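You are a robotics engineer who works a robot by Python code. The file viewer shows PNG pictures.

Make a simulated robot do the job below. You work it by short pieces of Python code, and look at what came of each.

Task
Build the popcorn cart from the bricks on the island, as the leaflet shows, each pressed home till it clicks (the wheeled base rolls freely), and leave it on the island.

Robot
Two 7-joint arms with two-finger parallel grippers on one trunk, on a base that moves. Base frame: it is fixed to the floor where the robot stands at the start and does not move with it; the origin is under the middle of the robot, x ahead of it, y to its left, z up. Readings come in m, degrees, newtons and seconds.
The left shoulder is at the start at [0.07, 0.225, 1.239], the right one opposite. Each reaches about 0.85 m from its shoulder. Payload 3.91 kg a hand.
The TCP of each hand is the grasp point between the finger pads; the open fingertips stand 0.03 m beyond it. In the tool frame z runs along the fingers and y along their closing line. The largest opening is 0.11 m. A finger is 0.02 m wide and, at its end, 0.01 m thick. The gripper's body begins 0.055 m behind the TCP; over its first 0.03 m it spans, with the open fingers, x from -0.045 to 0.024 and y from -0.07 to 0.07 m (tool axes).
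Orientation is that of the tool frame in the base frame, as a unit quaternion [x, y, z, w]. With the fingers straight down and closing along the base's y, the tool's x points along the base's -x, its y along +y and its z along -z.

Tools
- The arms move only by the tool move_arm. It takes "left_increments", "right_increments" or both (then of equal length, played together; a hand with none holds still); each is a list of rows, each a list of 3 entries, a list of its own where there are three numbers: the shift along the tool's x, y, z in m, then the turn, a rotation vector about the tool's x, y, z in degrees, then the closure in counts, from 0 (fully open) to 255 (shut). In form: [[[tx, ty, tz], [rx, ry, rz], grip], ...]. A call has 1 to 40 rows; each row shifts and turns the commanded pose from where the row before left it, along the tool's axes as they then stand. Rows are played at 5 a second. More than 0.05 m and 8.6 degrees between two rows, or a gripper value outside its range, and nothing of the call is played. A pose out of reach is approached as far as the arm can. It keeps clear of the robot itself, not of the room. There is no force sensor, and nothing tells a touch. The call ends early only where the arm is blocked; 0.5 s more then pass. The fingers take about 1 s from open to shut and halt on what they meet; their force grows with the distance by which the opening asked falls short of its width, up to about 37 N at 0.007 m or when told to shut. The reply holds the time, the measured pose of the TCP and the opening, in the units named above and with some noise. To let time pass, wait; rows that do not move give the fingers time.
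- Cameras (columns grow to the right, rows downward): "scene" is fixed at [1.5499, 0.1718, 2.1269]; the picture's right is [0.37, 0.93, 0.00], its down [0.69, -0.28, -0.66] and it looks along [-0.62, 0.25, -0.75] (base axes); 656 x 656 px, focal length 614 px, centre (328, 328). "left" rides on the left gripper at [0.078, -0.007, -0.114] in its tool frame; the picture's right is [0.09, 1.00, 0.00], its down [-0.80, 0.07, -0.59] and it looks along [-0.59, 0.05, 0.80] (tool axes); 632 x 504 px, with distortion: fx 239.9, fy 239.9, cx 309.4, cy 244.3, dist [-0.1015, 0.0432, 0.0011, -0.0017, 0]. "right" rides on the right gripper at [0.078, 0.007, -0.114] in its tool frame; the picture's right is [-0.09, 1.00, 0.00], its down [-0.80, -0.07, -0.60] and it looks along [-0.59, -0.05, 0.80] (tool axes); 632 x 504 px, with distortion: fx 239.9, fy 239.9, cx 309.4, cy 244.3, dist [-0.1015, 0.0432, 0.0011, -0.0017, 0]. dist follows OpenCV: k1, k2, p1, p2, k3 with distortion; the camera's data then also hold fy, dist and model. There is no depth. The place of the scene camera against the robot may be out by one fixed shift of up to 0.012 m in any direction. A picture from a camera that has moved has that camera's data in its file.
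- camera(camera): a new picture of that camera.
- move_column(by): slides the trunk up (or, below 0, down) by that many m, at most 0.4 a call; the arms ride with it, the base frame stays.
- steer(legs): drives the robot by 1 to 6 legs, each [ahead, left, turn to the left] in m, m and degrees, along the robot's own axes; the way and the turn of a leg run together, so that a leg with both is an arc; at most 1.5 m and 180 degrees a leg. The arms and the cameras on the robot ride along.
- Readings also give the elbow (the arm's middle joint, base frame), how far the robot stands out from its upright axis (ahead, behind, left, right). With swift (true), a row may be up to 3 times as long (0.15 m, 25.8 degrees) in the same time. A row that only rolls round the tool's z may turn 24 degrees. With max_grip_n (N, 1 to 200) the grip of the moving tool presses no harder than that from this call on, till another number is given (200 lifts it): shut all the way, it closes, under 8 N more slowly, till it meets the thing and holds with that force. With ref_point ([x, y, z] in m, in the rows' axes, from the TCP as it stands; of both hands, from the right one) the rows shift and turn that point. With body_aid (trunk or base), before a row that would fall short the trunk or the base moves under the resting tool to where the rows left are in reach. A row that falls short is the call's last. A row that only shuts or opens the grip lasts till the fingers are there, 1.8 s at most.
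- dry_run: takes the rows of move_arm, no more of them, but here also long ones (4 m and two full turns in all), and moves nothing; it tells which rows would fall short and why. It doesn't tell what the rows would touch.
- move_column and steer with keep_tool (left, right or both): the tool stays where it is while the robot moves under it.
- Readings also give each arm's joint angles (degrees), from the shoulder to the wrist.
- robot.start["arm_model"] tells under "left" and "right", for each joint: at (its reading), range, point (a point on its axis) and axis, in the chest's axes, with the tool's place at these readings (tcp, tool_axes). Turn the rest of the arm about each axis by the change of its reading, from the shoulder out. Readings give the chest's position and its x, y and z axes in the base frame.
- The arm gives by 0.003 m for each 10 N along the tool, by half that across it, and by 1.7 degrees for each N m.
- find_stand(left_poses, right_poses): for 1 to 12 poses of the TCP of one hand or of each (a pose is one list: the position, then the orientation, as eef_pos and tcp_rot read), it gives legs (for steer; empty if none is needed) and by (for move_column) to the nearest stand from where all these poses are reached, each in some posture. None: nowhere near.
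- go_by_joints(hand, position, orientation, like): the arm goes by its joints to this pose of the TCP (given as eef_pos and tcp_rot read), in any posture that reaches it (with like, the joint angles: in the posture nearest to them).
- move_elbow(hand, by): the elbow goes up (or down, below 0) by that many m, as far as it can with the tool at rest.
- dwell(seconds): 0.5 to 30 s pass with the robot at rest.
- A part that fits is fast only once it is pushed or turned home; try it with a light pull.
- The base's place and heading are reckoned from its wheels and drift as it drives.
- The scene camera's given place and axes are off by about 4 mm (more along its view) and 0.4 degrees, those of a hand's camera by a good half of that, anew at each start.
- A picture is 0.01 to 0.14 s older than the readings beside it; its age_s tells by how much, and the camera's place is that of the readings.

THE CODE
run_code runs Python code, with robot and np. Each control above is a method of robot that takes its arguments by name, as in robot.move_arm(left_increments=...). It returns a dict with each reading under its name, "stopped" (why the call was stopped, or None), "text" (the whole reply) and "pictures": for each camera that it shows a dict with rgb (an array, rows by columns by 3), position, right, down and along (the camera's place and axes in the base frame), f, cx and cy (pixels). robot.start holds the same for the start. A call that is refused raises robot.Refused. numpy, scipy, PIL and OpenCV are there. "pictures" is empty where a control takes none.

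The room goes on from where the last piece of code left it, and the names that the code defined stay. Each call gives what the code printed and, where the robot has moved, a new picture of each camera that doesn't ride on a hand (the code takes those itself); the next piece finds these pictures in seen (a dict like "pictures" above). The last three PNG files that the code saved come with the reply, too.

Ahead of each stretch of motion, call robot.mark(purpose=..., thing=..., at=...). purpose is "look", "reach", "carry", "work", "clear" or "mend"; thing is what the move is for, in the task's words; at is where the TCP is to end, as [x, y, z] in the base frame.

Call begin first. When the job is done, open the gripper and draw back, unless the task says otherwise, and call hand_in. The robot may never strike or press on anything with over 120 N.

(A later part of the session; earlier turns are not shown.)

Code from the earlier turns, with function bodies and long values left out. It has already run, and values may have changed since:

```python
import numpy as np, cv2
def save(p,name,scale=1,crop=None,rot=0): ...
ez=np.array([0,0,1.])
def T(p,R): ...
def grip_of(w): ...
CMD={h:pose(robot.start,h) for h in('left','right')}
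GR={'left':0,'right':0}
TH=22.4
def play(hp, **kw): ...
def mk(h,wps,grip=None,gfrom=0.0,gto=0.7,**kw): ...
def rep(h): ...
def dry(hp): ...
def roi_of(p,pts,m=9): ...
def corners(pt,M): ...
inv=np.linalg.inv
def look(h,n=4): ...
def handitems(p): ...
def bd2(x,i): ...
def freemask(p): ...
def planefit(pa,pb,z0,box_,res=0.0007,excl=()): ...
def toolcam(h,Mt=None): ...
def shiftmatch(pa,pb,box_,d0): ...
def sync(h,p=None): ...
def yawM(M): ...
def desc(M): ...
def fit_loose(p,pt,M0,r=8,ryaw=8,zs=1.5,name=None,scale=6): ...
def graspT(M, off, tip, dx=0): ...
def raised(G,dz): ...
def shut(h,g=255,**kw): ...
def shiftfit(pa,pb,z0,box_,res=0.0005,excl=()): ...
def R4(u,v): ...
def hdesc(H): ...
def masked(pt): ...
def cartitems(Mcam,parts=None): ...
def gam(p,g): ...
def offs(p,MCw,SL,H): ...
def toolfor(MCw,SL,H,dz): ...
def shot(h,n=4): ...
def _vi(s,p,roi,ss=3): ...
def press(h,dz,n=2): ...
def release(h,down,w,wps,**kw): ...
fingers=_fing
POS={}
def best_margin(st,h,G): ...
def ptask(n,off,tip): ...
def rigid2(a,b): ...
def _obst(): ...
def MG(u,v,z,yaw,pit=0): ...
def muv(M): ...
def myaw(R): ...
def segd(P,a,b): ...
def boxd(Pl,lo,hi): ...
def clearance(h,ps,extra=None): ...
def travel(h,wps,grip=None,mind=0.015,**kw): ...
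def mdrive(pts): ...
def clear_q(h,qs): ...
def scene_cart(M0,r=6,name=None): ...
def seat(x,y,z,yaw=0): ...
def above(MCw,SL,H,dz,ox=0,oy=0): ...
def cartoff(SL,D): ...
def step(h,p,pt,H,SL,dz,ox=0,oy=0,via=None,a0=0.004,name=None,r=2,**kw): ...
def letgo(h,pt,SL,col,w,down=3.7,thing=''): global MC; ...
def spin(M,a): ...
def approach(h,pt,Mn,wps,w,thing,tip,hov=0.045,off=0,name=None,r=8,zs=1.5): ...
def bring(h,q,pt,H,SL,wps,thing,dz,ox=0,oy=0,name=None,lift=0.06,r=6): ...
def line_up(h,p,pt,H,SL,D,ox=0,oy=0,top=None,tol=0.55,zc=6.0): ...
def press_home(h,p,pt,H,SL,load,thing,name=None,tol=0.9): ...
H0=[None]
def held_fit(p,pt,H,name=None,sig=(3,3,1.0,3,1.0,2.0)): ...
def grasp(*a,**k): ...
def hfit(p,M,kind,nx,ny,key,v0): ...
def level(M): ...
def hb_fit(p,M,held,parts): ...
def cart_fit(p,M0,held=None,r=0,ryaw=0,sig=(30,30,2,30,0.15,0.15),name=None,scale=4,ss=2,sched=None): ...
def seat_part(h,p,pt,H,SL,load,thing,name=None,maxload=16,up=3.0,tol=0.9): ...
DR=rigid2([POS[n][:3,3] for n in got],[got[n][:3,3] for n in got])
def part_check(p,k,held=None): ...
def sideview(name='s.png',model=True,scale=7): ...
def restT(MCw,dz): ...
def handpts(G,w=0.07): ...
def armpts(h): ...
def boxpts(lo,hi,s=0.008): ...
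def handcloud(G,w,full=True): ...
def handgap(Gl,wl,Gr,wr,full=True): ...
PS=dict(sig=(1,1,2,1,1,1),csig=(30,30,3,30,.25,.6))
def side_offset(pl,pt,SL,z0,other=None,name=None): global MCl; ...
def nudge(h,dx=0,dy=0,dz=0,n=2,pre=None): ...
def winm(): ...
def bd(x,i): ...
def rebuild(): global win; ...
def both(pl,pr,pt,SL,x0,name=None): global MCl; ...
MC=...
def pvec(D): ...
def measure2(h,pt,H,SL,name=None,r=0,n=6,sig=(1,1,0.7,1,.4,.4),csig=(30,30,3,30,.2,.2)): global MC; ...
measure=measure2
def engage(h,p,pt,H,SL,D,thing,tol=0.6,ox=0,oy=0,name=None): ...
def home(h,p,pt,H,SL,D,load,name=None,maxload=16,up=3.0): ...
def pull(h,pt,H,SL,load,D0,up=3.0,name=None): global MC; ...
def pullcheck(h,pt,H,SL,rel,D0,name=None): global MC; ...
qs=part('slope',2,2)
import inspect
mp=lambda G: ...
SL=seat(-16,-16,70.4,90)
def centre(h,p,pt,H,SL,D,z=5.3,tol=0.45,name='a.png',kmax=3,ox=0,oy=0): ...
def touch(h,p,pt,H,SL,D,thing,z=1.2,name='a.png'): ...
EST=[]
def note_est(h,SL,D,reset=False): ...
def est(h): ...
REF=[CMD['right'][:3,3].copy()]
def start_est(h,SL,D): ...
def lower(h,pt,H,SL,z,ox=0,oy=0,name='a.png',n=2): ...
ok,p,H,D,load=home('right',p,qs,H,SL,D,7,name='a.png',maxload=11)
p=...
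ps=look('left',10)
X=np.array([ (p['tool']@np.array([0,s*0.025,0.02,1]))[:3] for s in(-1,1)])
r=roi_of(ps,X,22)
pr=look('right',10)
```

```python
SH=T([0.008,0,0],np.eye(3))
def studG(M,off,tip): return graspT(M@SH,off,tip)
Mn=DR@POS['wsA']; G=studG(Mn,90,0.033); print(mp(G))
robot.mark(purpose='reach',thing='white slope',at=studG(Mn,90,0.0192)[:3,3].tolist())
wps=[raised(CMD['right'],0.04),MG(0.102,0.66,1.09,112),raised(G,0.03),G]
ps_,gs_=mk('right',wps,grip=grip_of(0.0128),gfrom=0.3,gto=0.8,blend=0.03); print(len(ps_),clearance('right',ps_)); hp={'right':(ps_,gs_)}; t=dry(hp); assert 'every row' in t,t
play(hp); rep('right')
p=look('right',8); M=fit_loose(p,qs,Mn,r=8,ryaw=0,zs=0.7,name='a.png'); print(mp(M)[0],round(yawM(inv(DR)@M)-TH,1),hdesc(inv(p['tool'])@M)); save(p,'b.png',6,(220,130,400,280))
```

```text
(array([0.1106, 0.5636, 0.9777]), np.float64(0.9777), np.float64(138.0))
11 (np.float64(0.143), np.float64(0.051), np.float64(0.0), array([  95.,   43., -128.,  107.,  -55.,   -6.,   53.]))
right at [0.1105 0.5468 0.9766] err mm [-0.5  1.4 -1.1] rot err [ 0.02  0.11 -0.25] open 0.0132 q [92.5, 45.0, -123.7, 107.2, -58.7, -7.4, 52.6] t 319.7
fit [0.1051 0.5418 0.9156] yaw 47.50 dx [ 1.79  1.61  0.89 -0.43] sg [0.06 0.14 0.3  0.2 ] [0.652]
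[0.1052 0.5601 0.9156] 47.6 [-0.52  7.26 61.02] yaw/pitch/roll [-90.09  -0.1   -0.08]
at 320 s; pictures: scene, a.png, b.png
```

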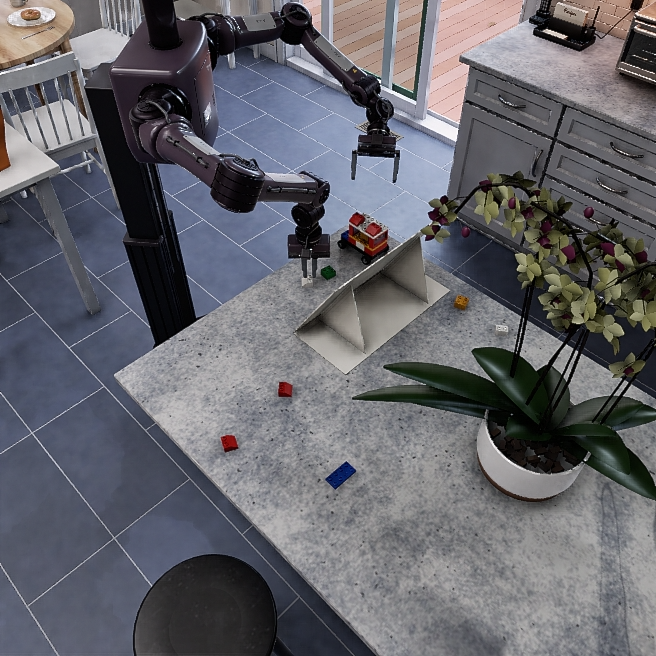

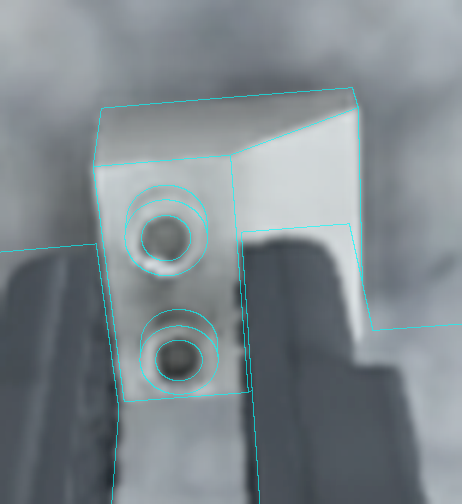

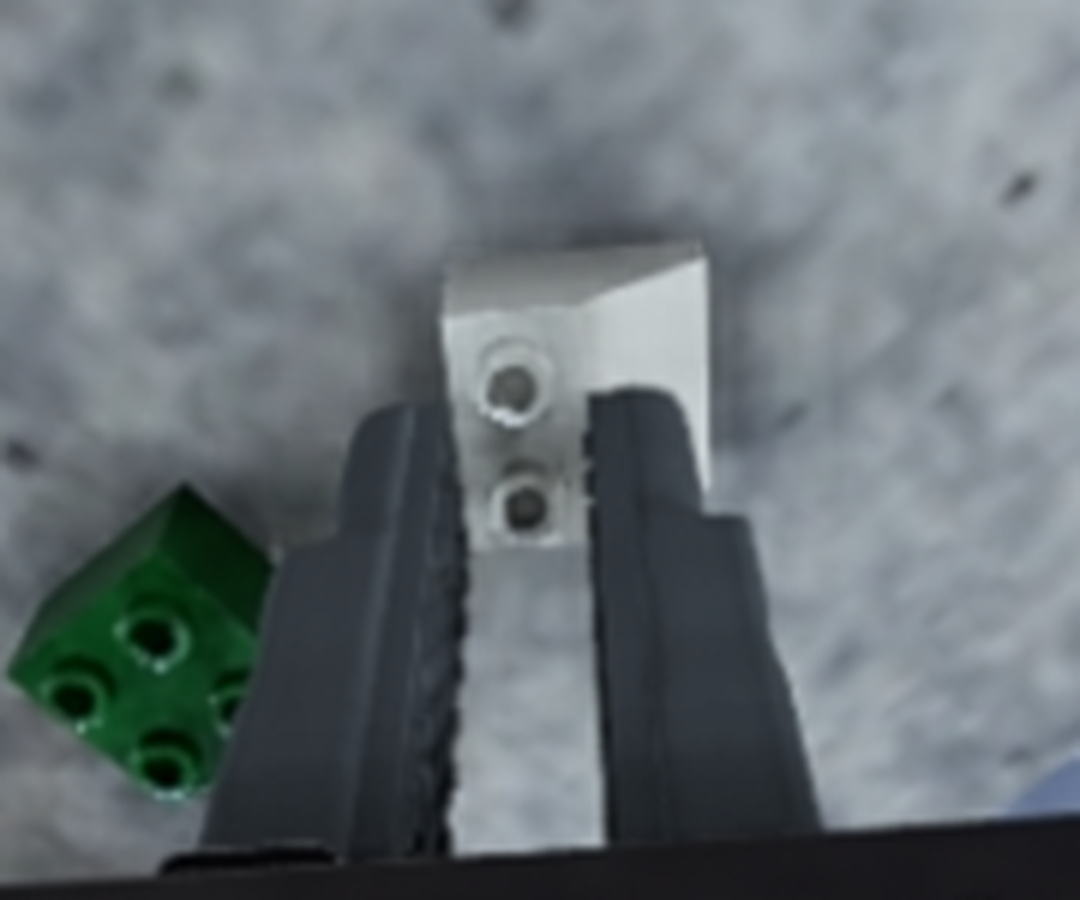

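```python
def tmove(h,d,n=2,grip=None):
    P=CMD[h].copy(); ps=[P@T(np.array(d)*1e-3*np.array([min(1,2*(i+1)/n)]*2+[(i+1)/n]),np.eye(3)) for i in range(n)]; gs=[GR[h]]*n
    if grip is not None: ps+=[ps[-1].copy(),ps[-1].copy()]; gs+=[gs[-1],grip]
    play({h:(ps,gs)}); rep(h)
tmove('right',[-1.0,-0.75,12.9],n=3)
p=look('right',8); M2=fit_loose(p,qs,M,r=3,ryaw=0,zs=1.5,name='a.png'); print(hdesc(inv(p['tool'])@M2)); save(p,'b.png',6,(220,130,400,280))
ps=look('left',10); r=roi_of(ps,corners(qs,M2),12); save(ps,'c.png',16,tuple(r),180)
```

```text
right at [0.1107 0.5462 0.9649] err mm [ 0.6 -0.1  0.1] rot err [ 0.02  0.11 -0.14] open 0.0132 q [90.8, 44.3, -124.0, 105.8, -57.3, -8.2, 51.8] t 320.8
fit [0.1054 0.5415 0.9161] yaw 48.18 dx [ 0.03 -0.49  0.49  0.68] sg [0.07 0.17 0.34 0.25] [0.533]
[-0.55  6.97 48.82] yaw/pitch/roll [-89.34  -0.04  -0.12]
at 321 s; pictures: scene, a.png, b.png, c.png
```

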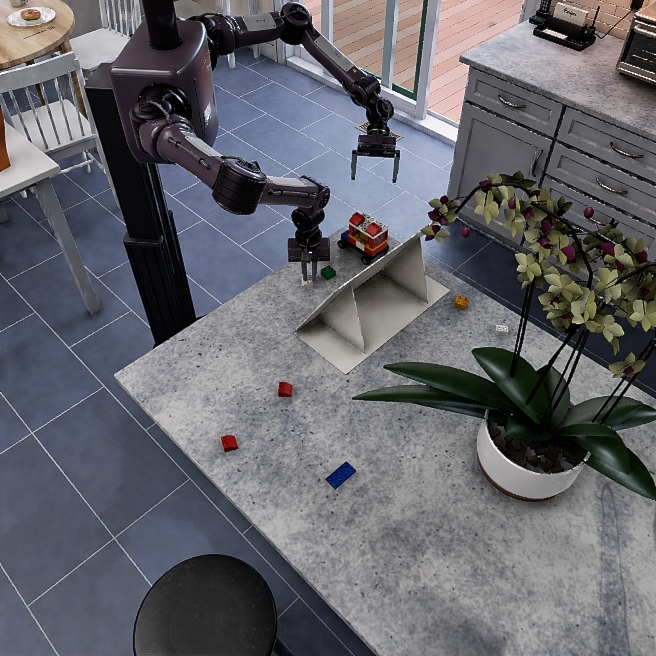

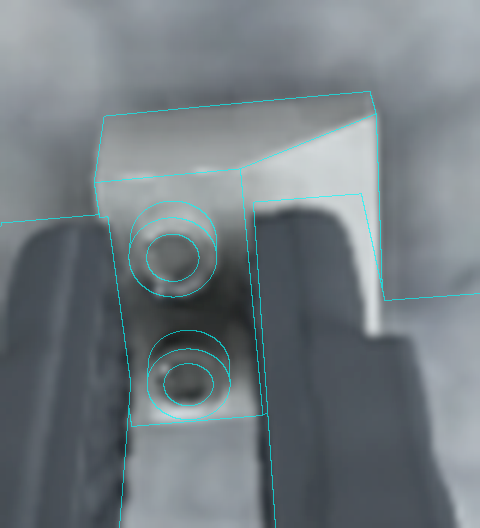

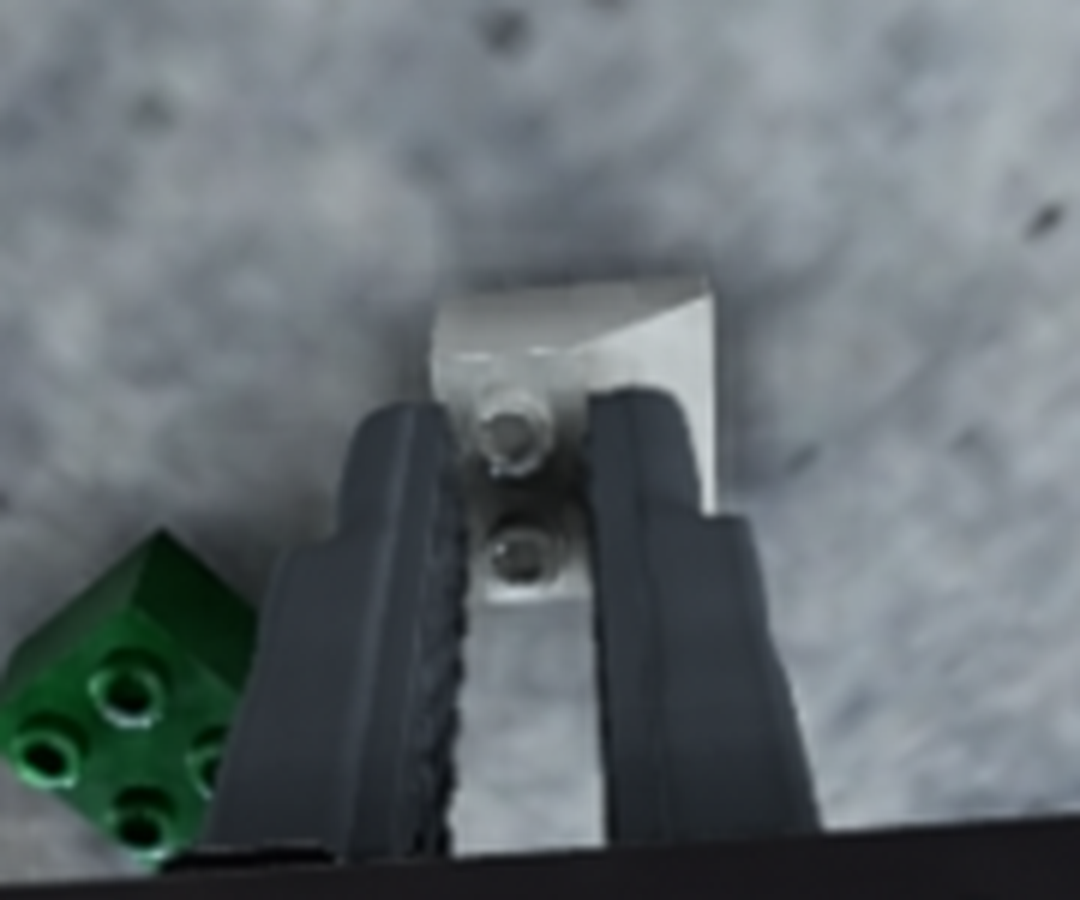

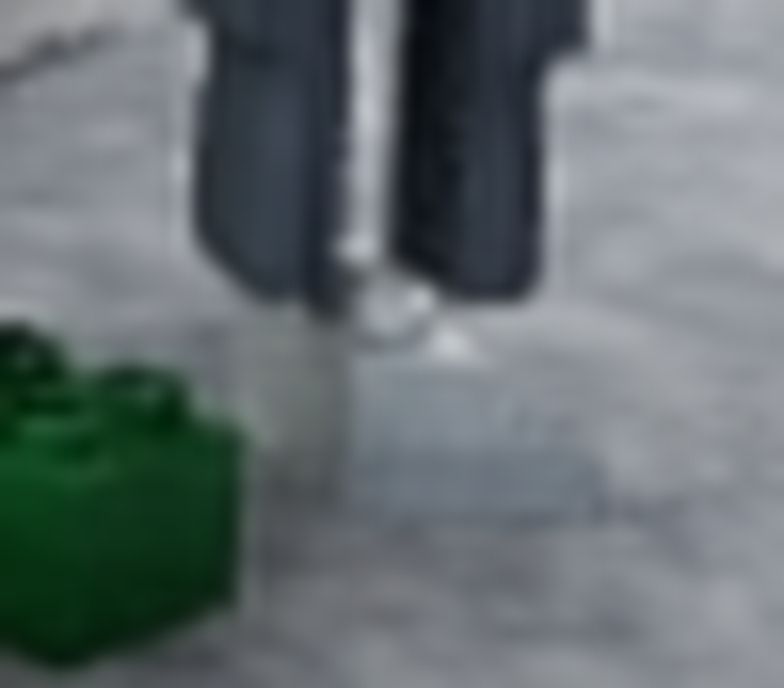

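```python
play({'right':([CMD['right'].copy()],[255])}); rep('right')
q=look('right',8); M3=fit_loose(q,qs,M2,r=3,ryaw=0,zs=1.5,name='a.png'); H=inv(q['tool'])@M3; print(hdesc(H)); save(q,'b.png',6,(220,130,400,280))
```

```text
right at [0.1107 0.5464 0.9653] err mm [0.6 0.1 0.5] rot err [ 0.02  0.11 -0.14] open 0.0085 q [90.8, 44.3, -124.0, 105.8, -57.4, -8.1, 51.8] t 321.5
fit [0.1046 0.5408 0.9159] yaw 47.91 dx [-1.06  0.12 -0.16 -0.28] sg [0.05 0.14 0.31 0.19] [0.672]
[-0.59  8.17 49.38] yaw/pitch/roll [-89.61  -0.09  -0.12]
at 322 s; pictures: scene, a.png, b.png
```

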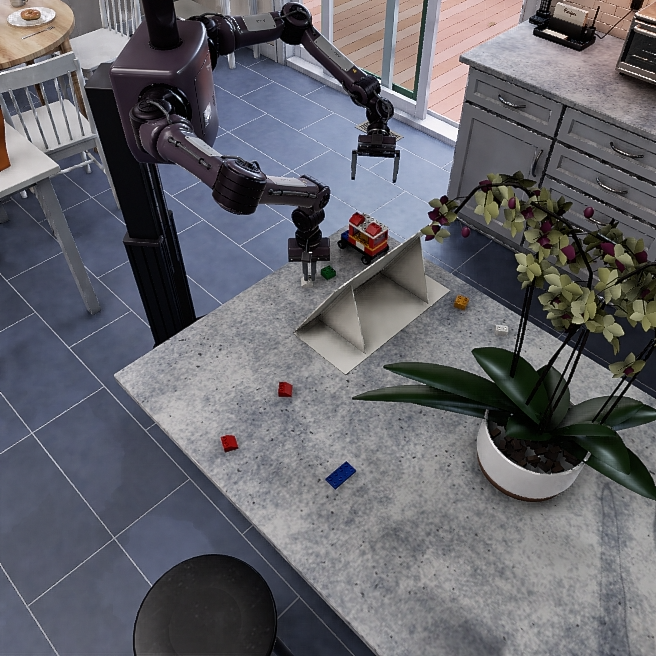

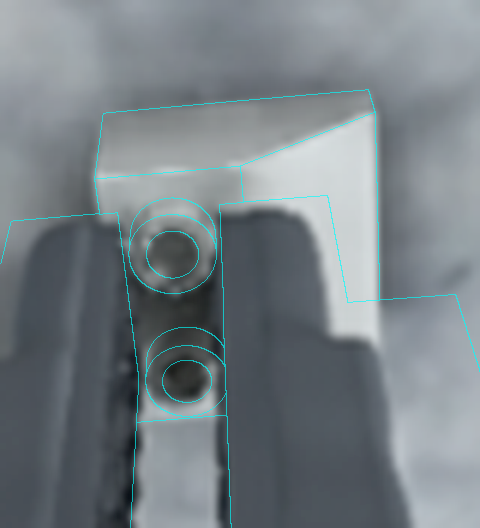

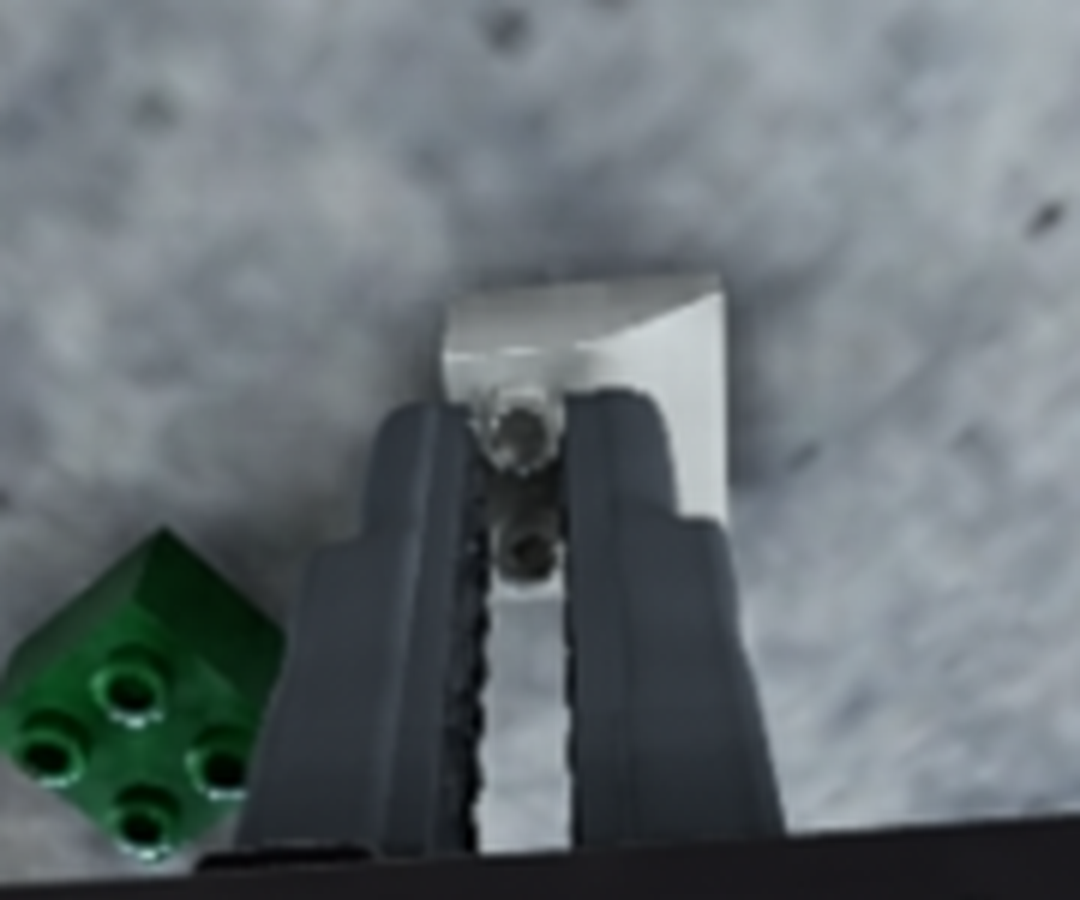

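```python
H=T([-0.0003,0,0.0005],np.eye(3))@H; H0[0]=H.copy()
SL=seat(16,-16,70.4,90); G=above(MC,SL,H,27); print(mp(G),handgap(CMD['left'],0.1,G,0.01))
sync('right',q); robot.mark(purpose='carry',thing='white slope',at=above(MC,SL,H,0)[:3,3].tolist())
travel('right',[raised(CMD['right'],0.09),MG(0.122,0.69,1.112,165),raised(G,0.012),G],blend=0.04)
p,H,D=measure('right',qs,H,SL,r=6,name='a.png',sig=(1,1,1,1,1.5,1.5)); print(cartoff(SL,D)); start_est('right',SL,D)
```

```text
(array([0.1294, 0.7728, 1.0948]), np.float64(1.0948), np.float64(179.8)) 0.102
rows 11 clear (np.float64(0.142), np.float64(0.05), np.float64(0.0), array([ 102.,    9., -119.,   70.,  -68.,   21.,   12.]))
right at [0.1274 0.7532 1.0948] err mm [-1.5 -2.  -0. ] rot err [ 0.15 -0.57  0.12] open 0.0085 q [102.6, 10.5, -118.7, 72.5, -68.3, 18.9, 13.3] t 324.9
held [-0.37  7.92 48.5 ] yaw/pitch/roll [-90.14  -0.97   0.56] [0.61]
cart [0.1127 0.7628 0.9465] yaw 0.21 dx [-0.   0.7 -1.   0.1  0.   0.1] [0.751]
joint [-0.99  8.19 49.85] yaw/pitch/roll [-89.72  -0.44  -0.18] [0.618, 0.727]
part vs seat: mm [-1.84  2.11 27.93] yaw/pitch/roll [-0.08 -0.29 -0.84]
[-2.1063 -1.8438 27.9288]
at 325 s; pictures: scene, a.png
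```

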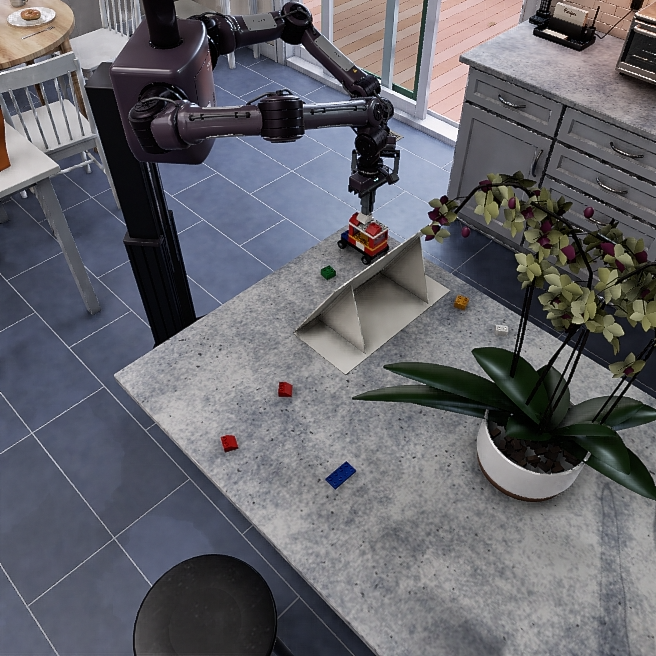

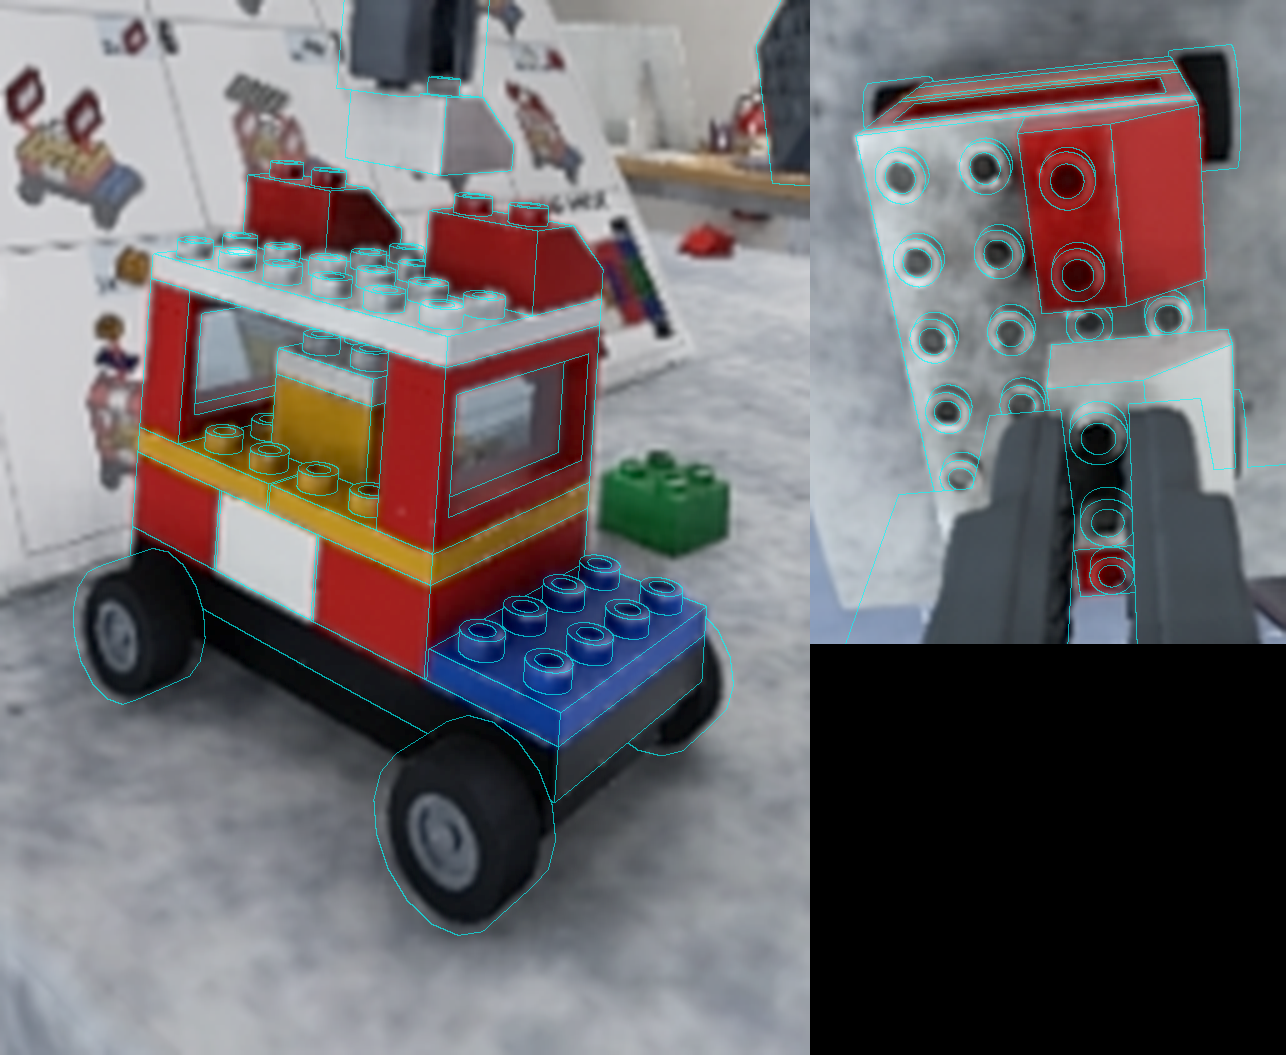

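```python
PS0=dict(PS); PS['sig']=(1,1,1,1,1.5,1.5)
p,H,D=lower('right',qs,H,SL,21.5,n=3); print(est('right'))
```

```text
held [-0.72  8.05 48.73] yaw/pitch/roll [-89.99  -0.67   1.2 ] [0.705]
cart [0.1125 0.7632 0.9476] yaw 0.22 dx [-0.   0.3  0.9  0.1  0.   0.1] [0.773]
joint [-1.01  8.23 49.72] yaw/pitch/roll [-89.55  -0.52   0.4 ] [0.638, 0.741]
part vs seat: mm [ 0.97  0.77 21.27] yaw/pitch/roll [ 0.13 -0.53 -0.27]
   -> [-0.77  0.97 21.27] aimed 0 0 21.5
[-0.5114  0.6494 21.3494]
at 326 s; pictures: scene, a.png
```

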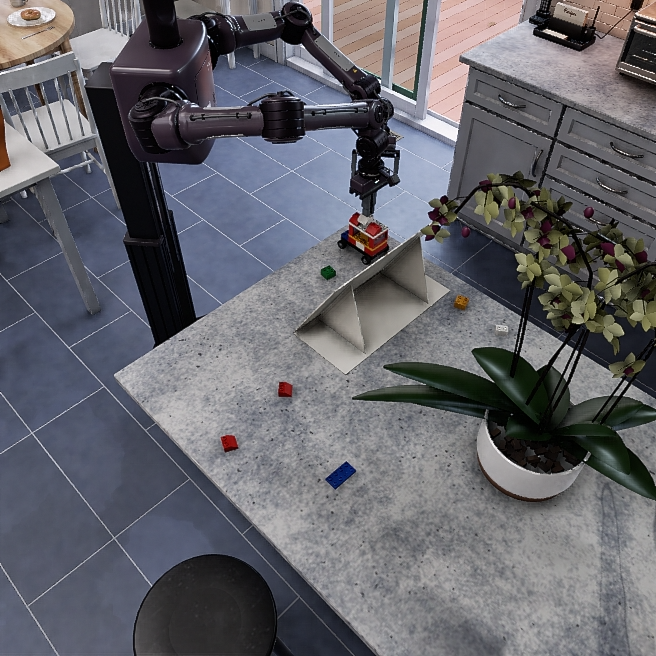

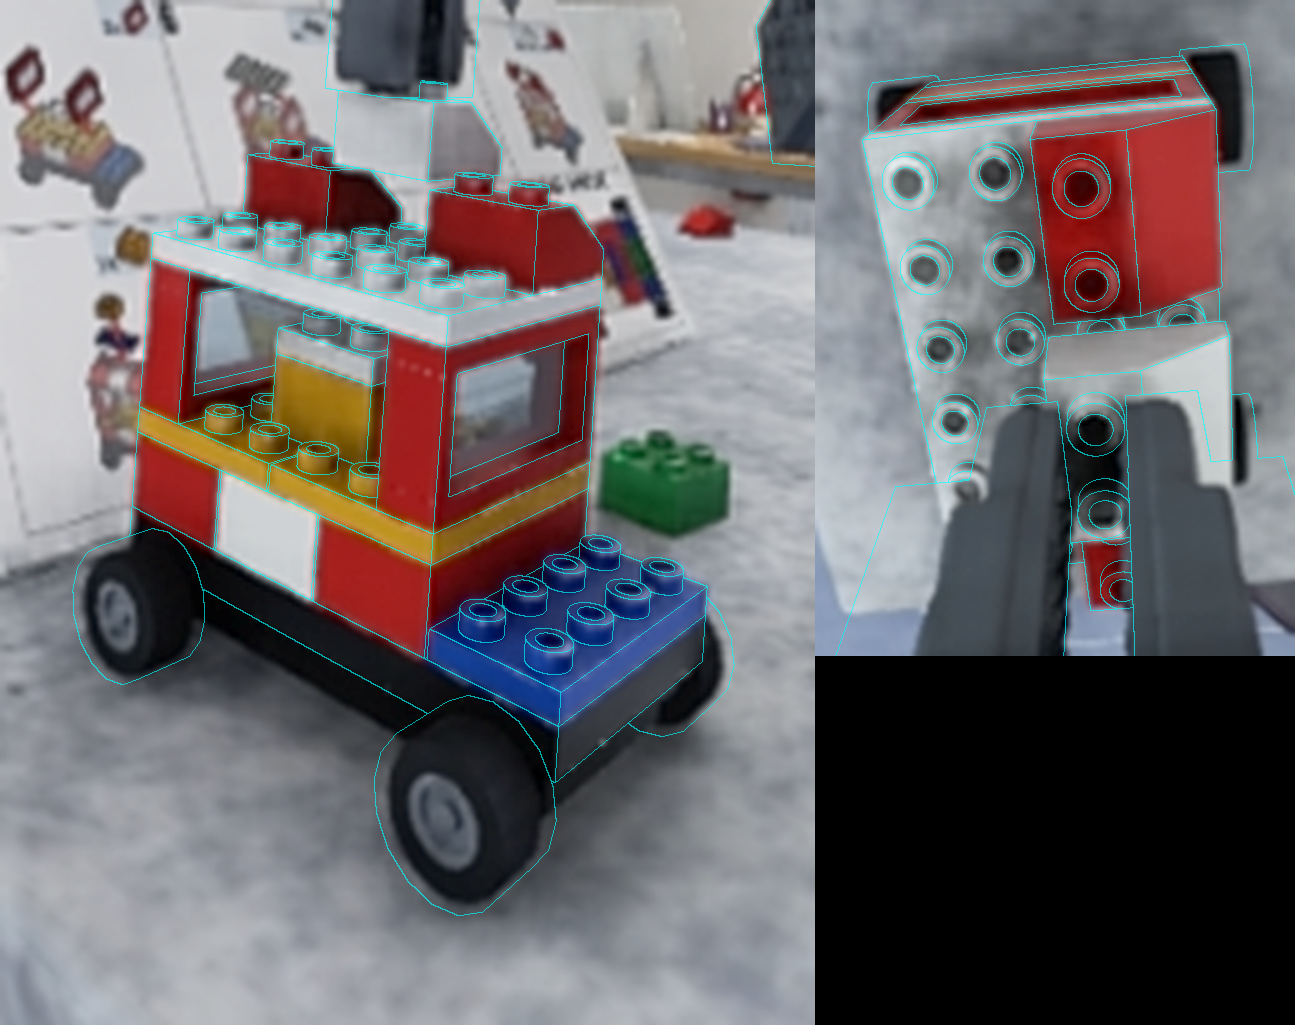

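```python
def nudge2(h,dx,dy,dz,n=3,f0=0.15):
    d=MC[:3,:3]@np.array([dx,dy,0])*1e-3; P=CMD[h].copy()
    ps=[T(P[:3,3]+d+ez*dz*1e-3*f,P[:3,:3]) for f in np.linspace(f0,1,n)]; play({h:(ps,[GR[h]]*len(ps))})
def lower(h,pt,H,SL,z,ox=0,oy=0,name='a.png',n=3,f0=0.15,rec=True):
    e=est(h); nudge2(h,ox-e[0],oy-e[1],z-e[2],n=n,f0=f0)
    p,H,D=measure(h,pt,H,SL,r=2,name=name,**PS); e=cartoff(SL,D); print('   ->',np.round(e,2),'aimed',ox,oy,z)
    if z>4.5 and rec: note_est(h,SL,D)
    return p,H,D
p,H,D=lower('right',qs,H,SL,16.5,ox=0.1,oy=-0.1,f0=0.1); print(est('right'))
```

```text
held [-0.96  8.1  48.77] yaw/pitch/roll [-89.86  -0.4    1.93] [0.705]
cart [0.1143 0.763  0.9473] yaw 0.19 dx [ 1.8 -0.  -0.8  0.  -0.   0. ] [0.745]
joint [-1.13  8.3  49.85] yaw/pitch/roll [-89.54  -0.17   0.85] [0.633, 0.721]
part vs seat: mm [ 0.58  0.01 16.36] yaw/pitch/roll [0.1  0.09 0.23]
   -> [-0.01  0.58 16.36] aimed 0.1 -0.1 16.5
[ 0.0503  0.1586 16.4402]
at 327 s; pictures: scene, a.png
```

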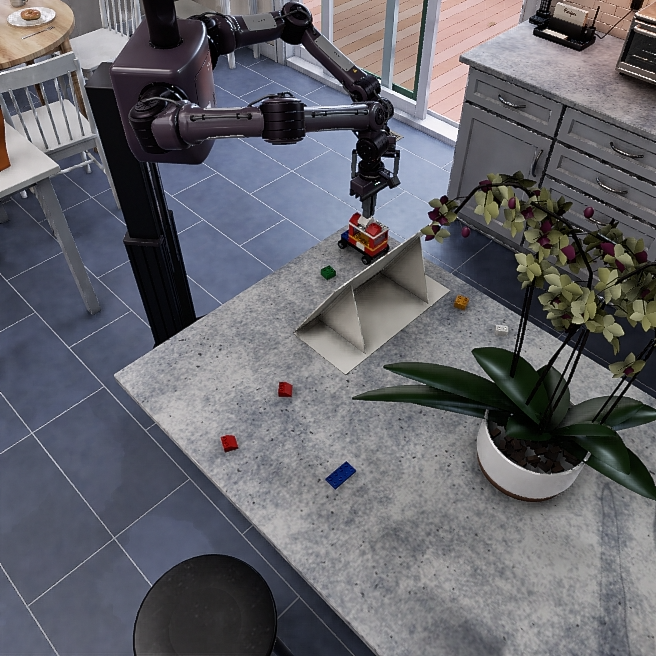

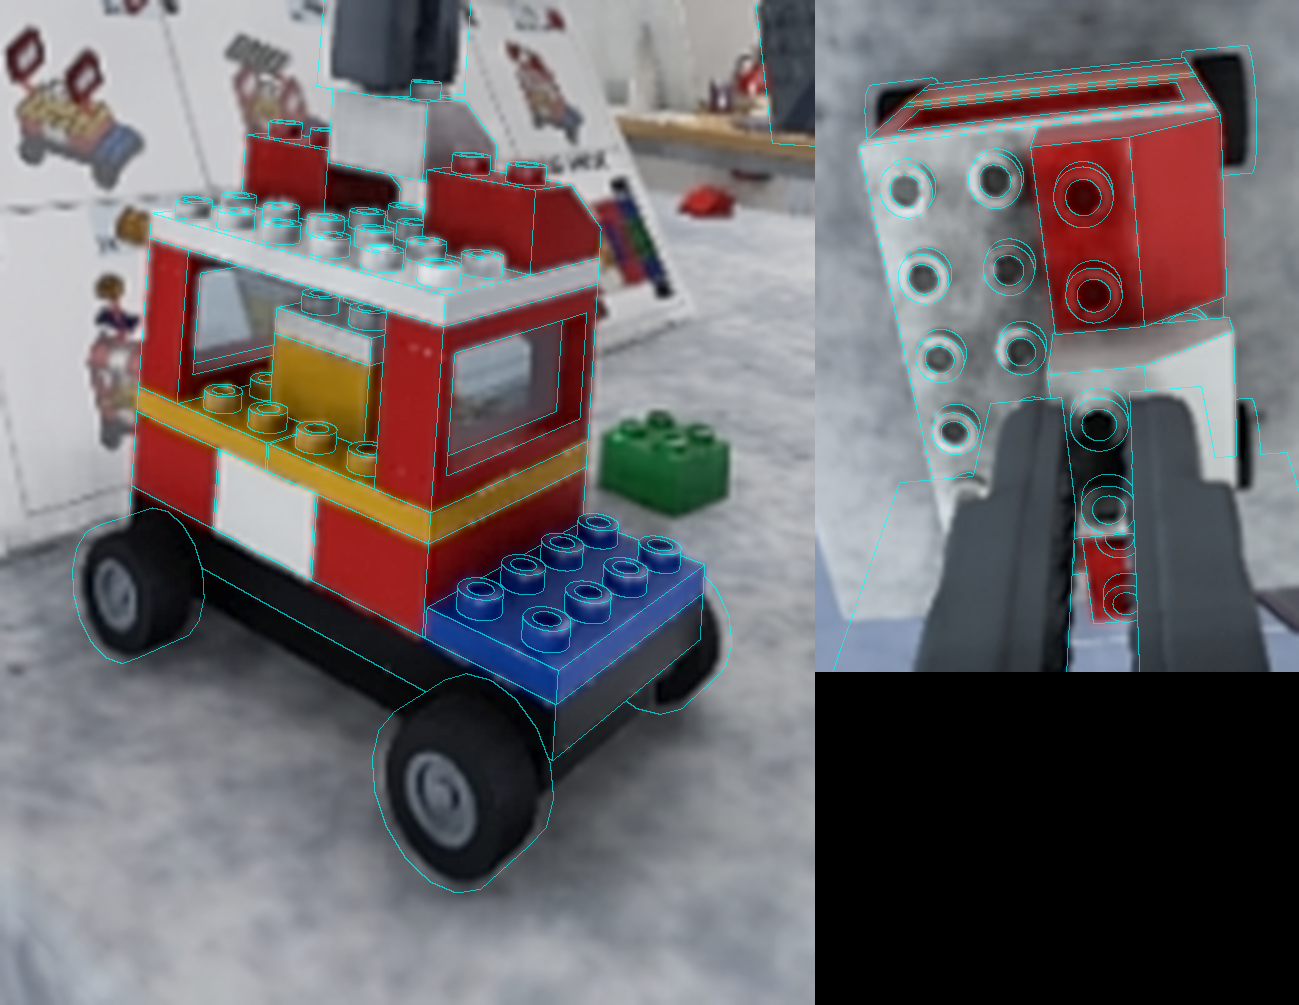

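```python
p,H,D=lower('right',qs,H,SL,5.8,ox=0.0,oy=-0.15,f0=0.3); print(est('right'))
```

```text
held [-0.79  8.1  48.96] yaw/pitch/roll [-89.67  -0.49   0.94] [0.796]
cart [0.1135 0.7635 0.9474] yaw 0.28 dx [-0.8  0.3 -0.3  0.1  0.   0.2] [0.791]
joint [-1.21  8.32 49.57] yaw/pitch/roll [-89.12   0.25   1.48] [0.633, 0.779]
part vs seat: mm [-0.85  0.12  5.16] yaw/pitch/roll [0.49 0.4  0.83]
   -> [-0.12 -0.85  5.16] aimed 0.0 -0.15 5.8
[ 0.0238 -0.336   5.6245]
at 328 s; pictures: scene, a.png
```

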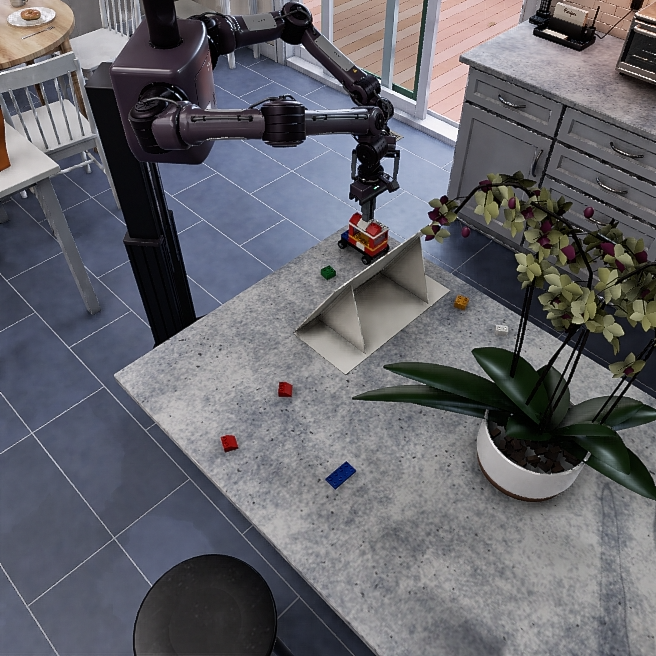

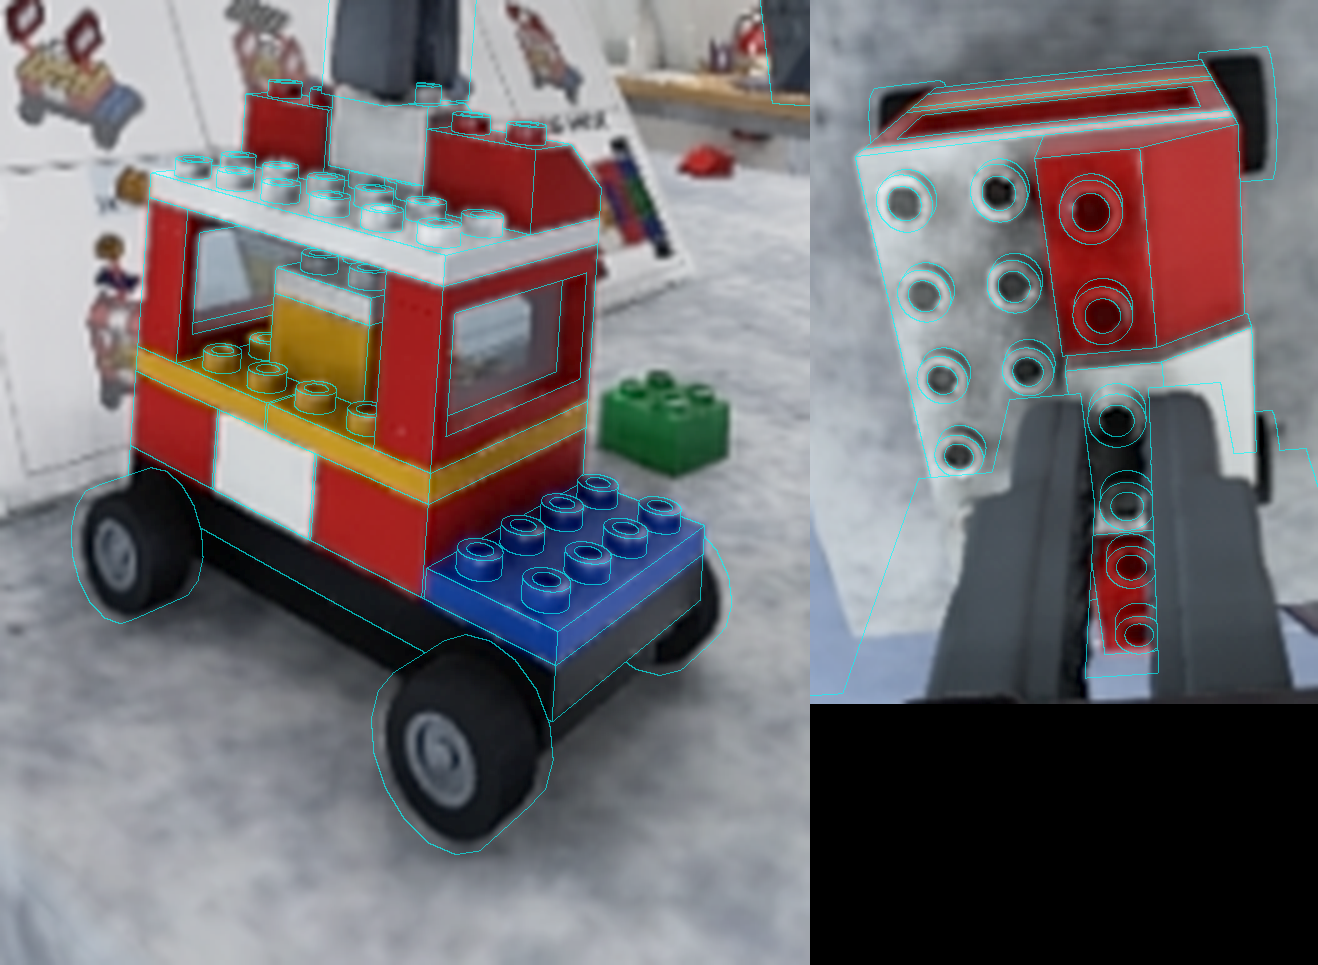

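```python
robot.mark(purpose='work',thing='white slope',at=above(MC,SL,H,0)[:3,3].tolist())
p,H,D=lower('right',qs,H,SL,1.0,ox=0.0,oy=0.15,f0=0.15)
```

```text
held [-0.89  8.63 48.69] yaw/pitch/roll [-89.62   0.52   1.16] [0.783]
cart [0.1121 0.762  0.9488] yaw 0.26 dx [-1.5 -1.4  1.3 -0.  -0.1  0.2] [0.76]
joint [-1.3   8.92 49.02] yaw/pitch/roll [-89.03   1.63   1.92] [0.643, 0.765]
part vs seat: mm [-0.3   0.11  4.  ] yaw/pitch/roll [0.6  1.69 1.17]
   -> [-0.11 -0.3   4.  ] aimed 0.0 0.15 1.0
at 329 s; pictures: scene, a.png
```

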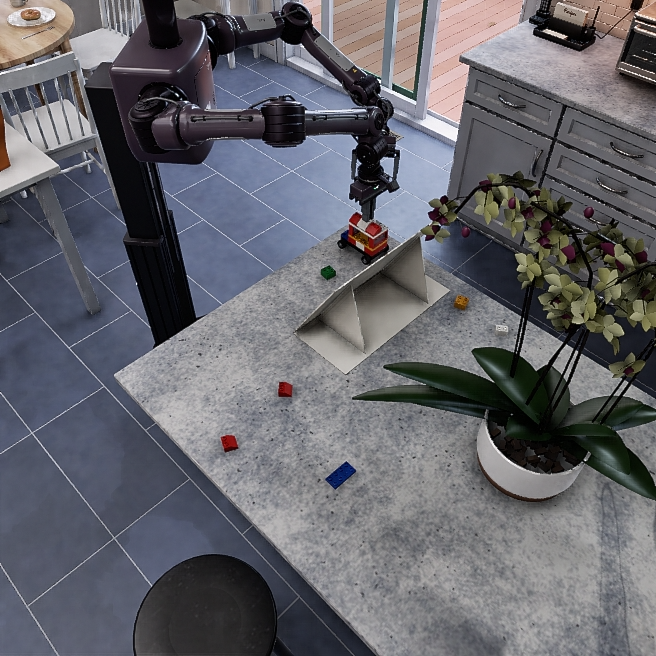

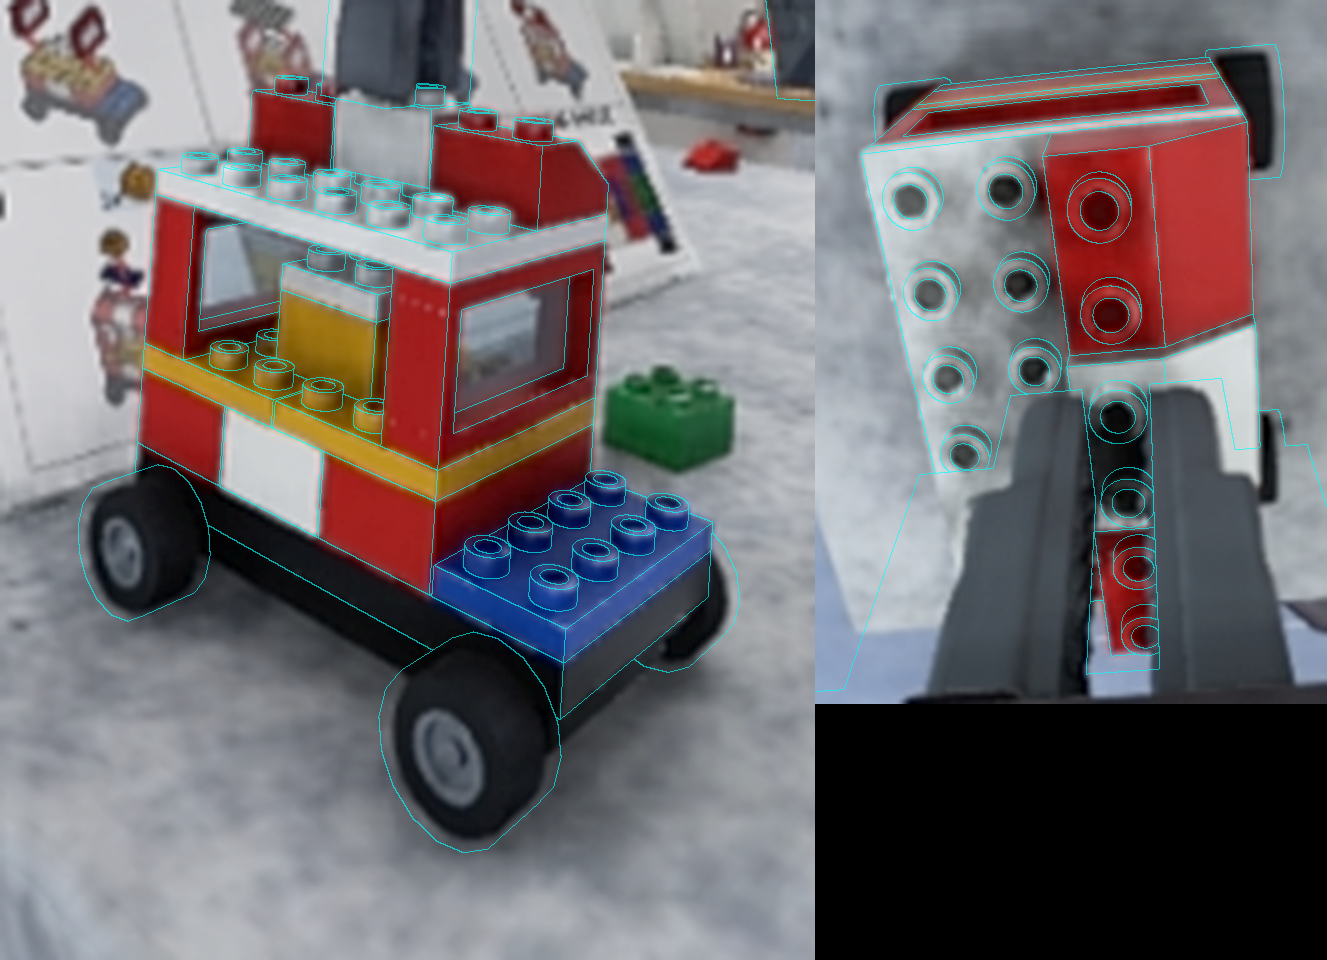

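```python
PS['sig']=(1,1.5,1,1,3,1.5)
press('right',0.004,n=2); p,H,D=measure('right',qs,H,SL,r=2,name='a.png',**PS); print(cartoff(SL,D))
```

```text
right at [0.1299 0.7566 1.0687] err mm [-2.5 -0.1  4.4] rot err [-0.1  -0.51  0.23] open 0.0085 q [99.3, 8.8, -120.0, 68.6, -66.5, 18.4, 11.8] t 329.5
held [-1.    9.55 48.41] yaw/pitch/roll [-89.94   2.51   1.07] [0.738]
cart [0.1126 0.7625 0.9469] yaw 0.19 dx [ 0.5  0.3 -2.  -0.  -0.1  0.1] [0.768]
joint [-1.28  9.43 48.52] yaw/pitch/roll [-90.24   2.39   1.87] [0.636, 0.758]
part vs seat: mm [ 0.03 -0.11  3.36] yaw/pitch/roll [-0.51  2.76  1.61]
[0.1111 0.0289 3.3629]
at 330 s; pictures: scene, a.png
```

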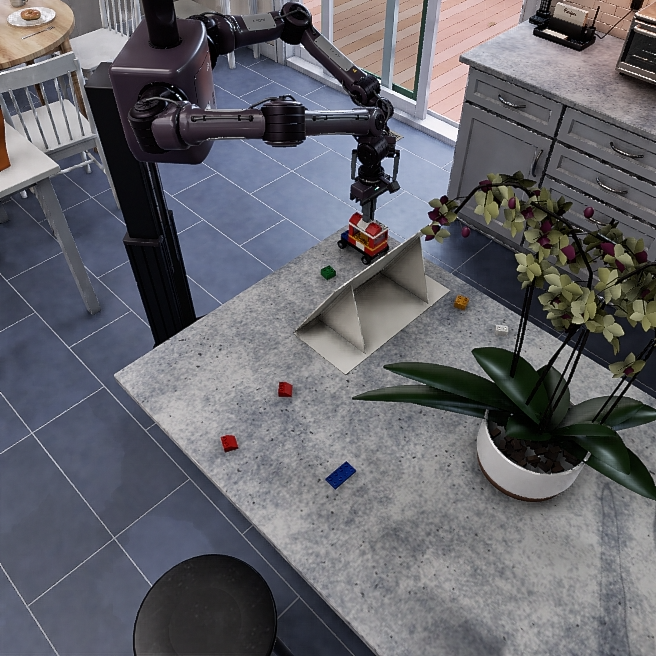

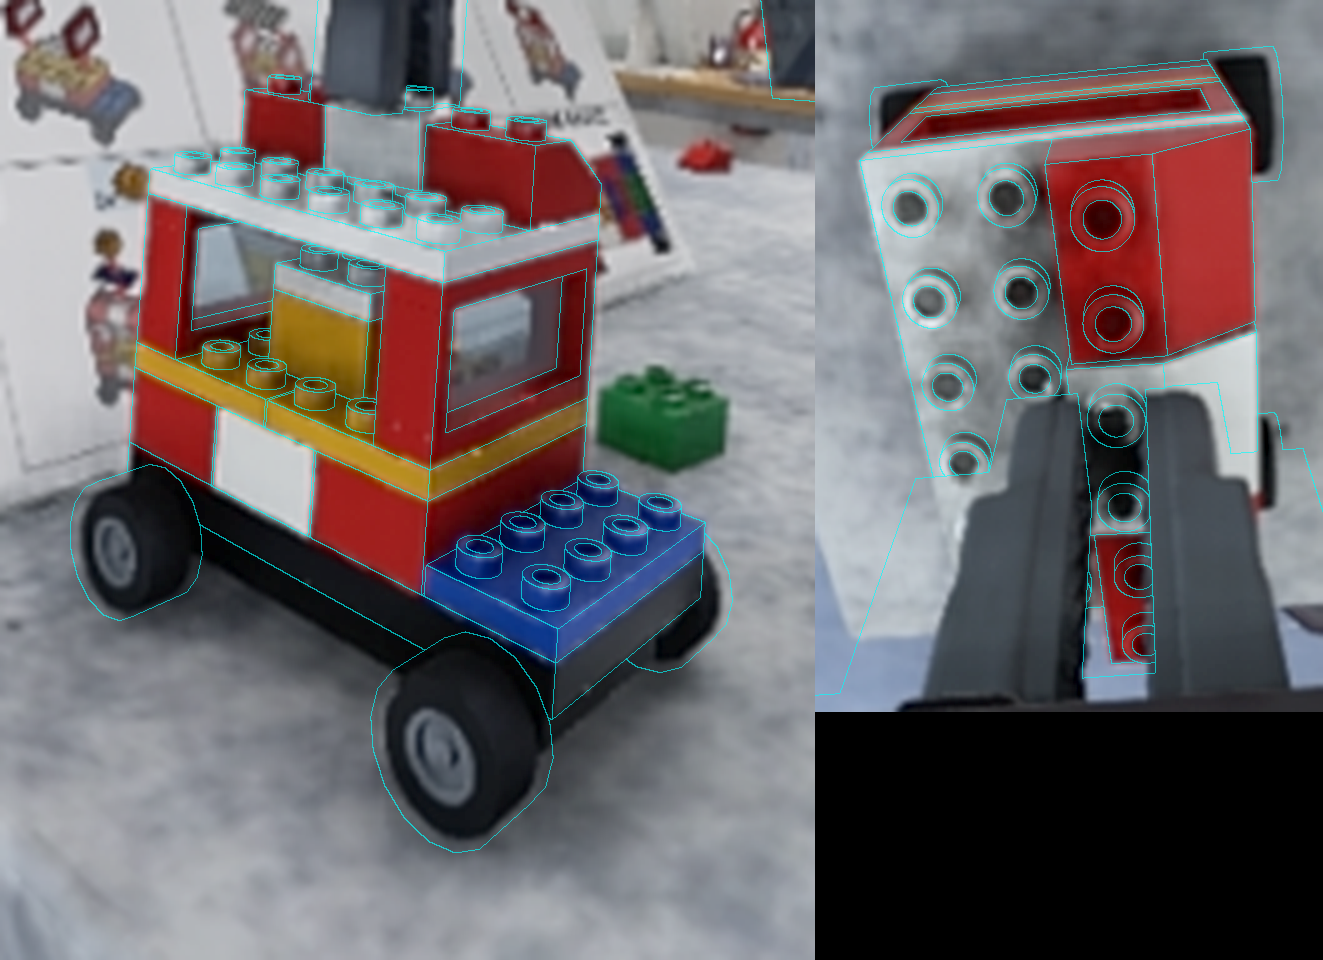

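```python
z1=D[2,3]
press('right',0.004,n=2); p,H,D=measure('right',qs,H,SL,r=2,name='a.png',**PS); print(cartoff(SL,D),'drop',(z1-D[2,3])*1e3)
```

```text
right at [0.1292 0.7555 1.0681] err mm [-2.7 -1.3  7.8] rot err [-0.01 -0.37  0.12] open 0.0085 q [99.1, 8.7, -120.0, 68.3, -66.4, 18.3, 11.8] t 330.7
held [-0.83  9.62 48.4 ] yaw/pitch/roll [-89.95   2.98   0.39] [0.763]
cart [0.1119 0.7618 0.9469] yaw 0.27 dx [-0.7 -1.   0.4  0.1  0.  -0. ] [0.766]
joint [-0.96  9.61 48.95] yaw/pitch/roll [-90.23   2.87   0.56] [0.644, 0.757]
part vs seat: mm [-0.08 -0.38  1.73] yaw/pitch/roll [-0.54  3.16  0.35]
[ 0.383  -0.0785  1.7341] drop 1.6288229392902447
at 331 s; pictures: scene, a.png
```

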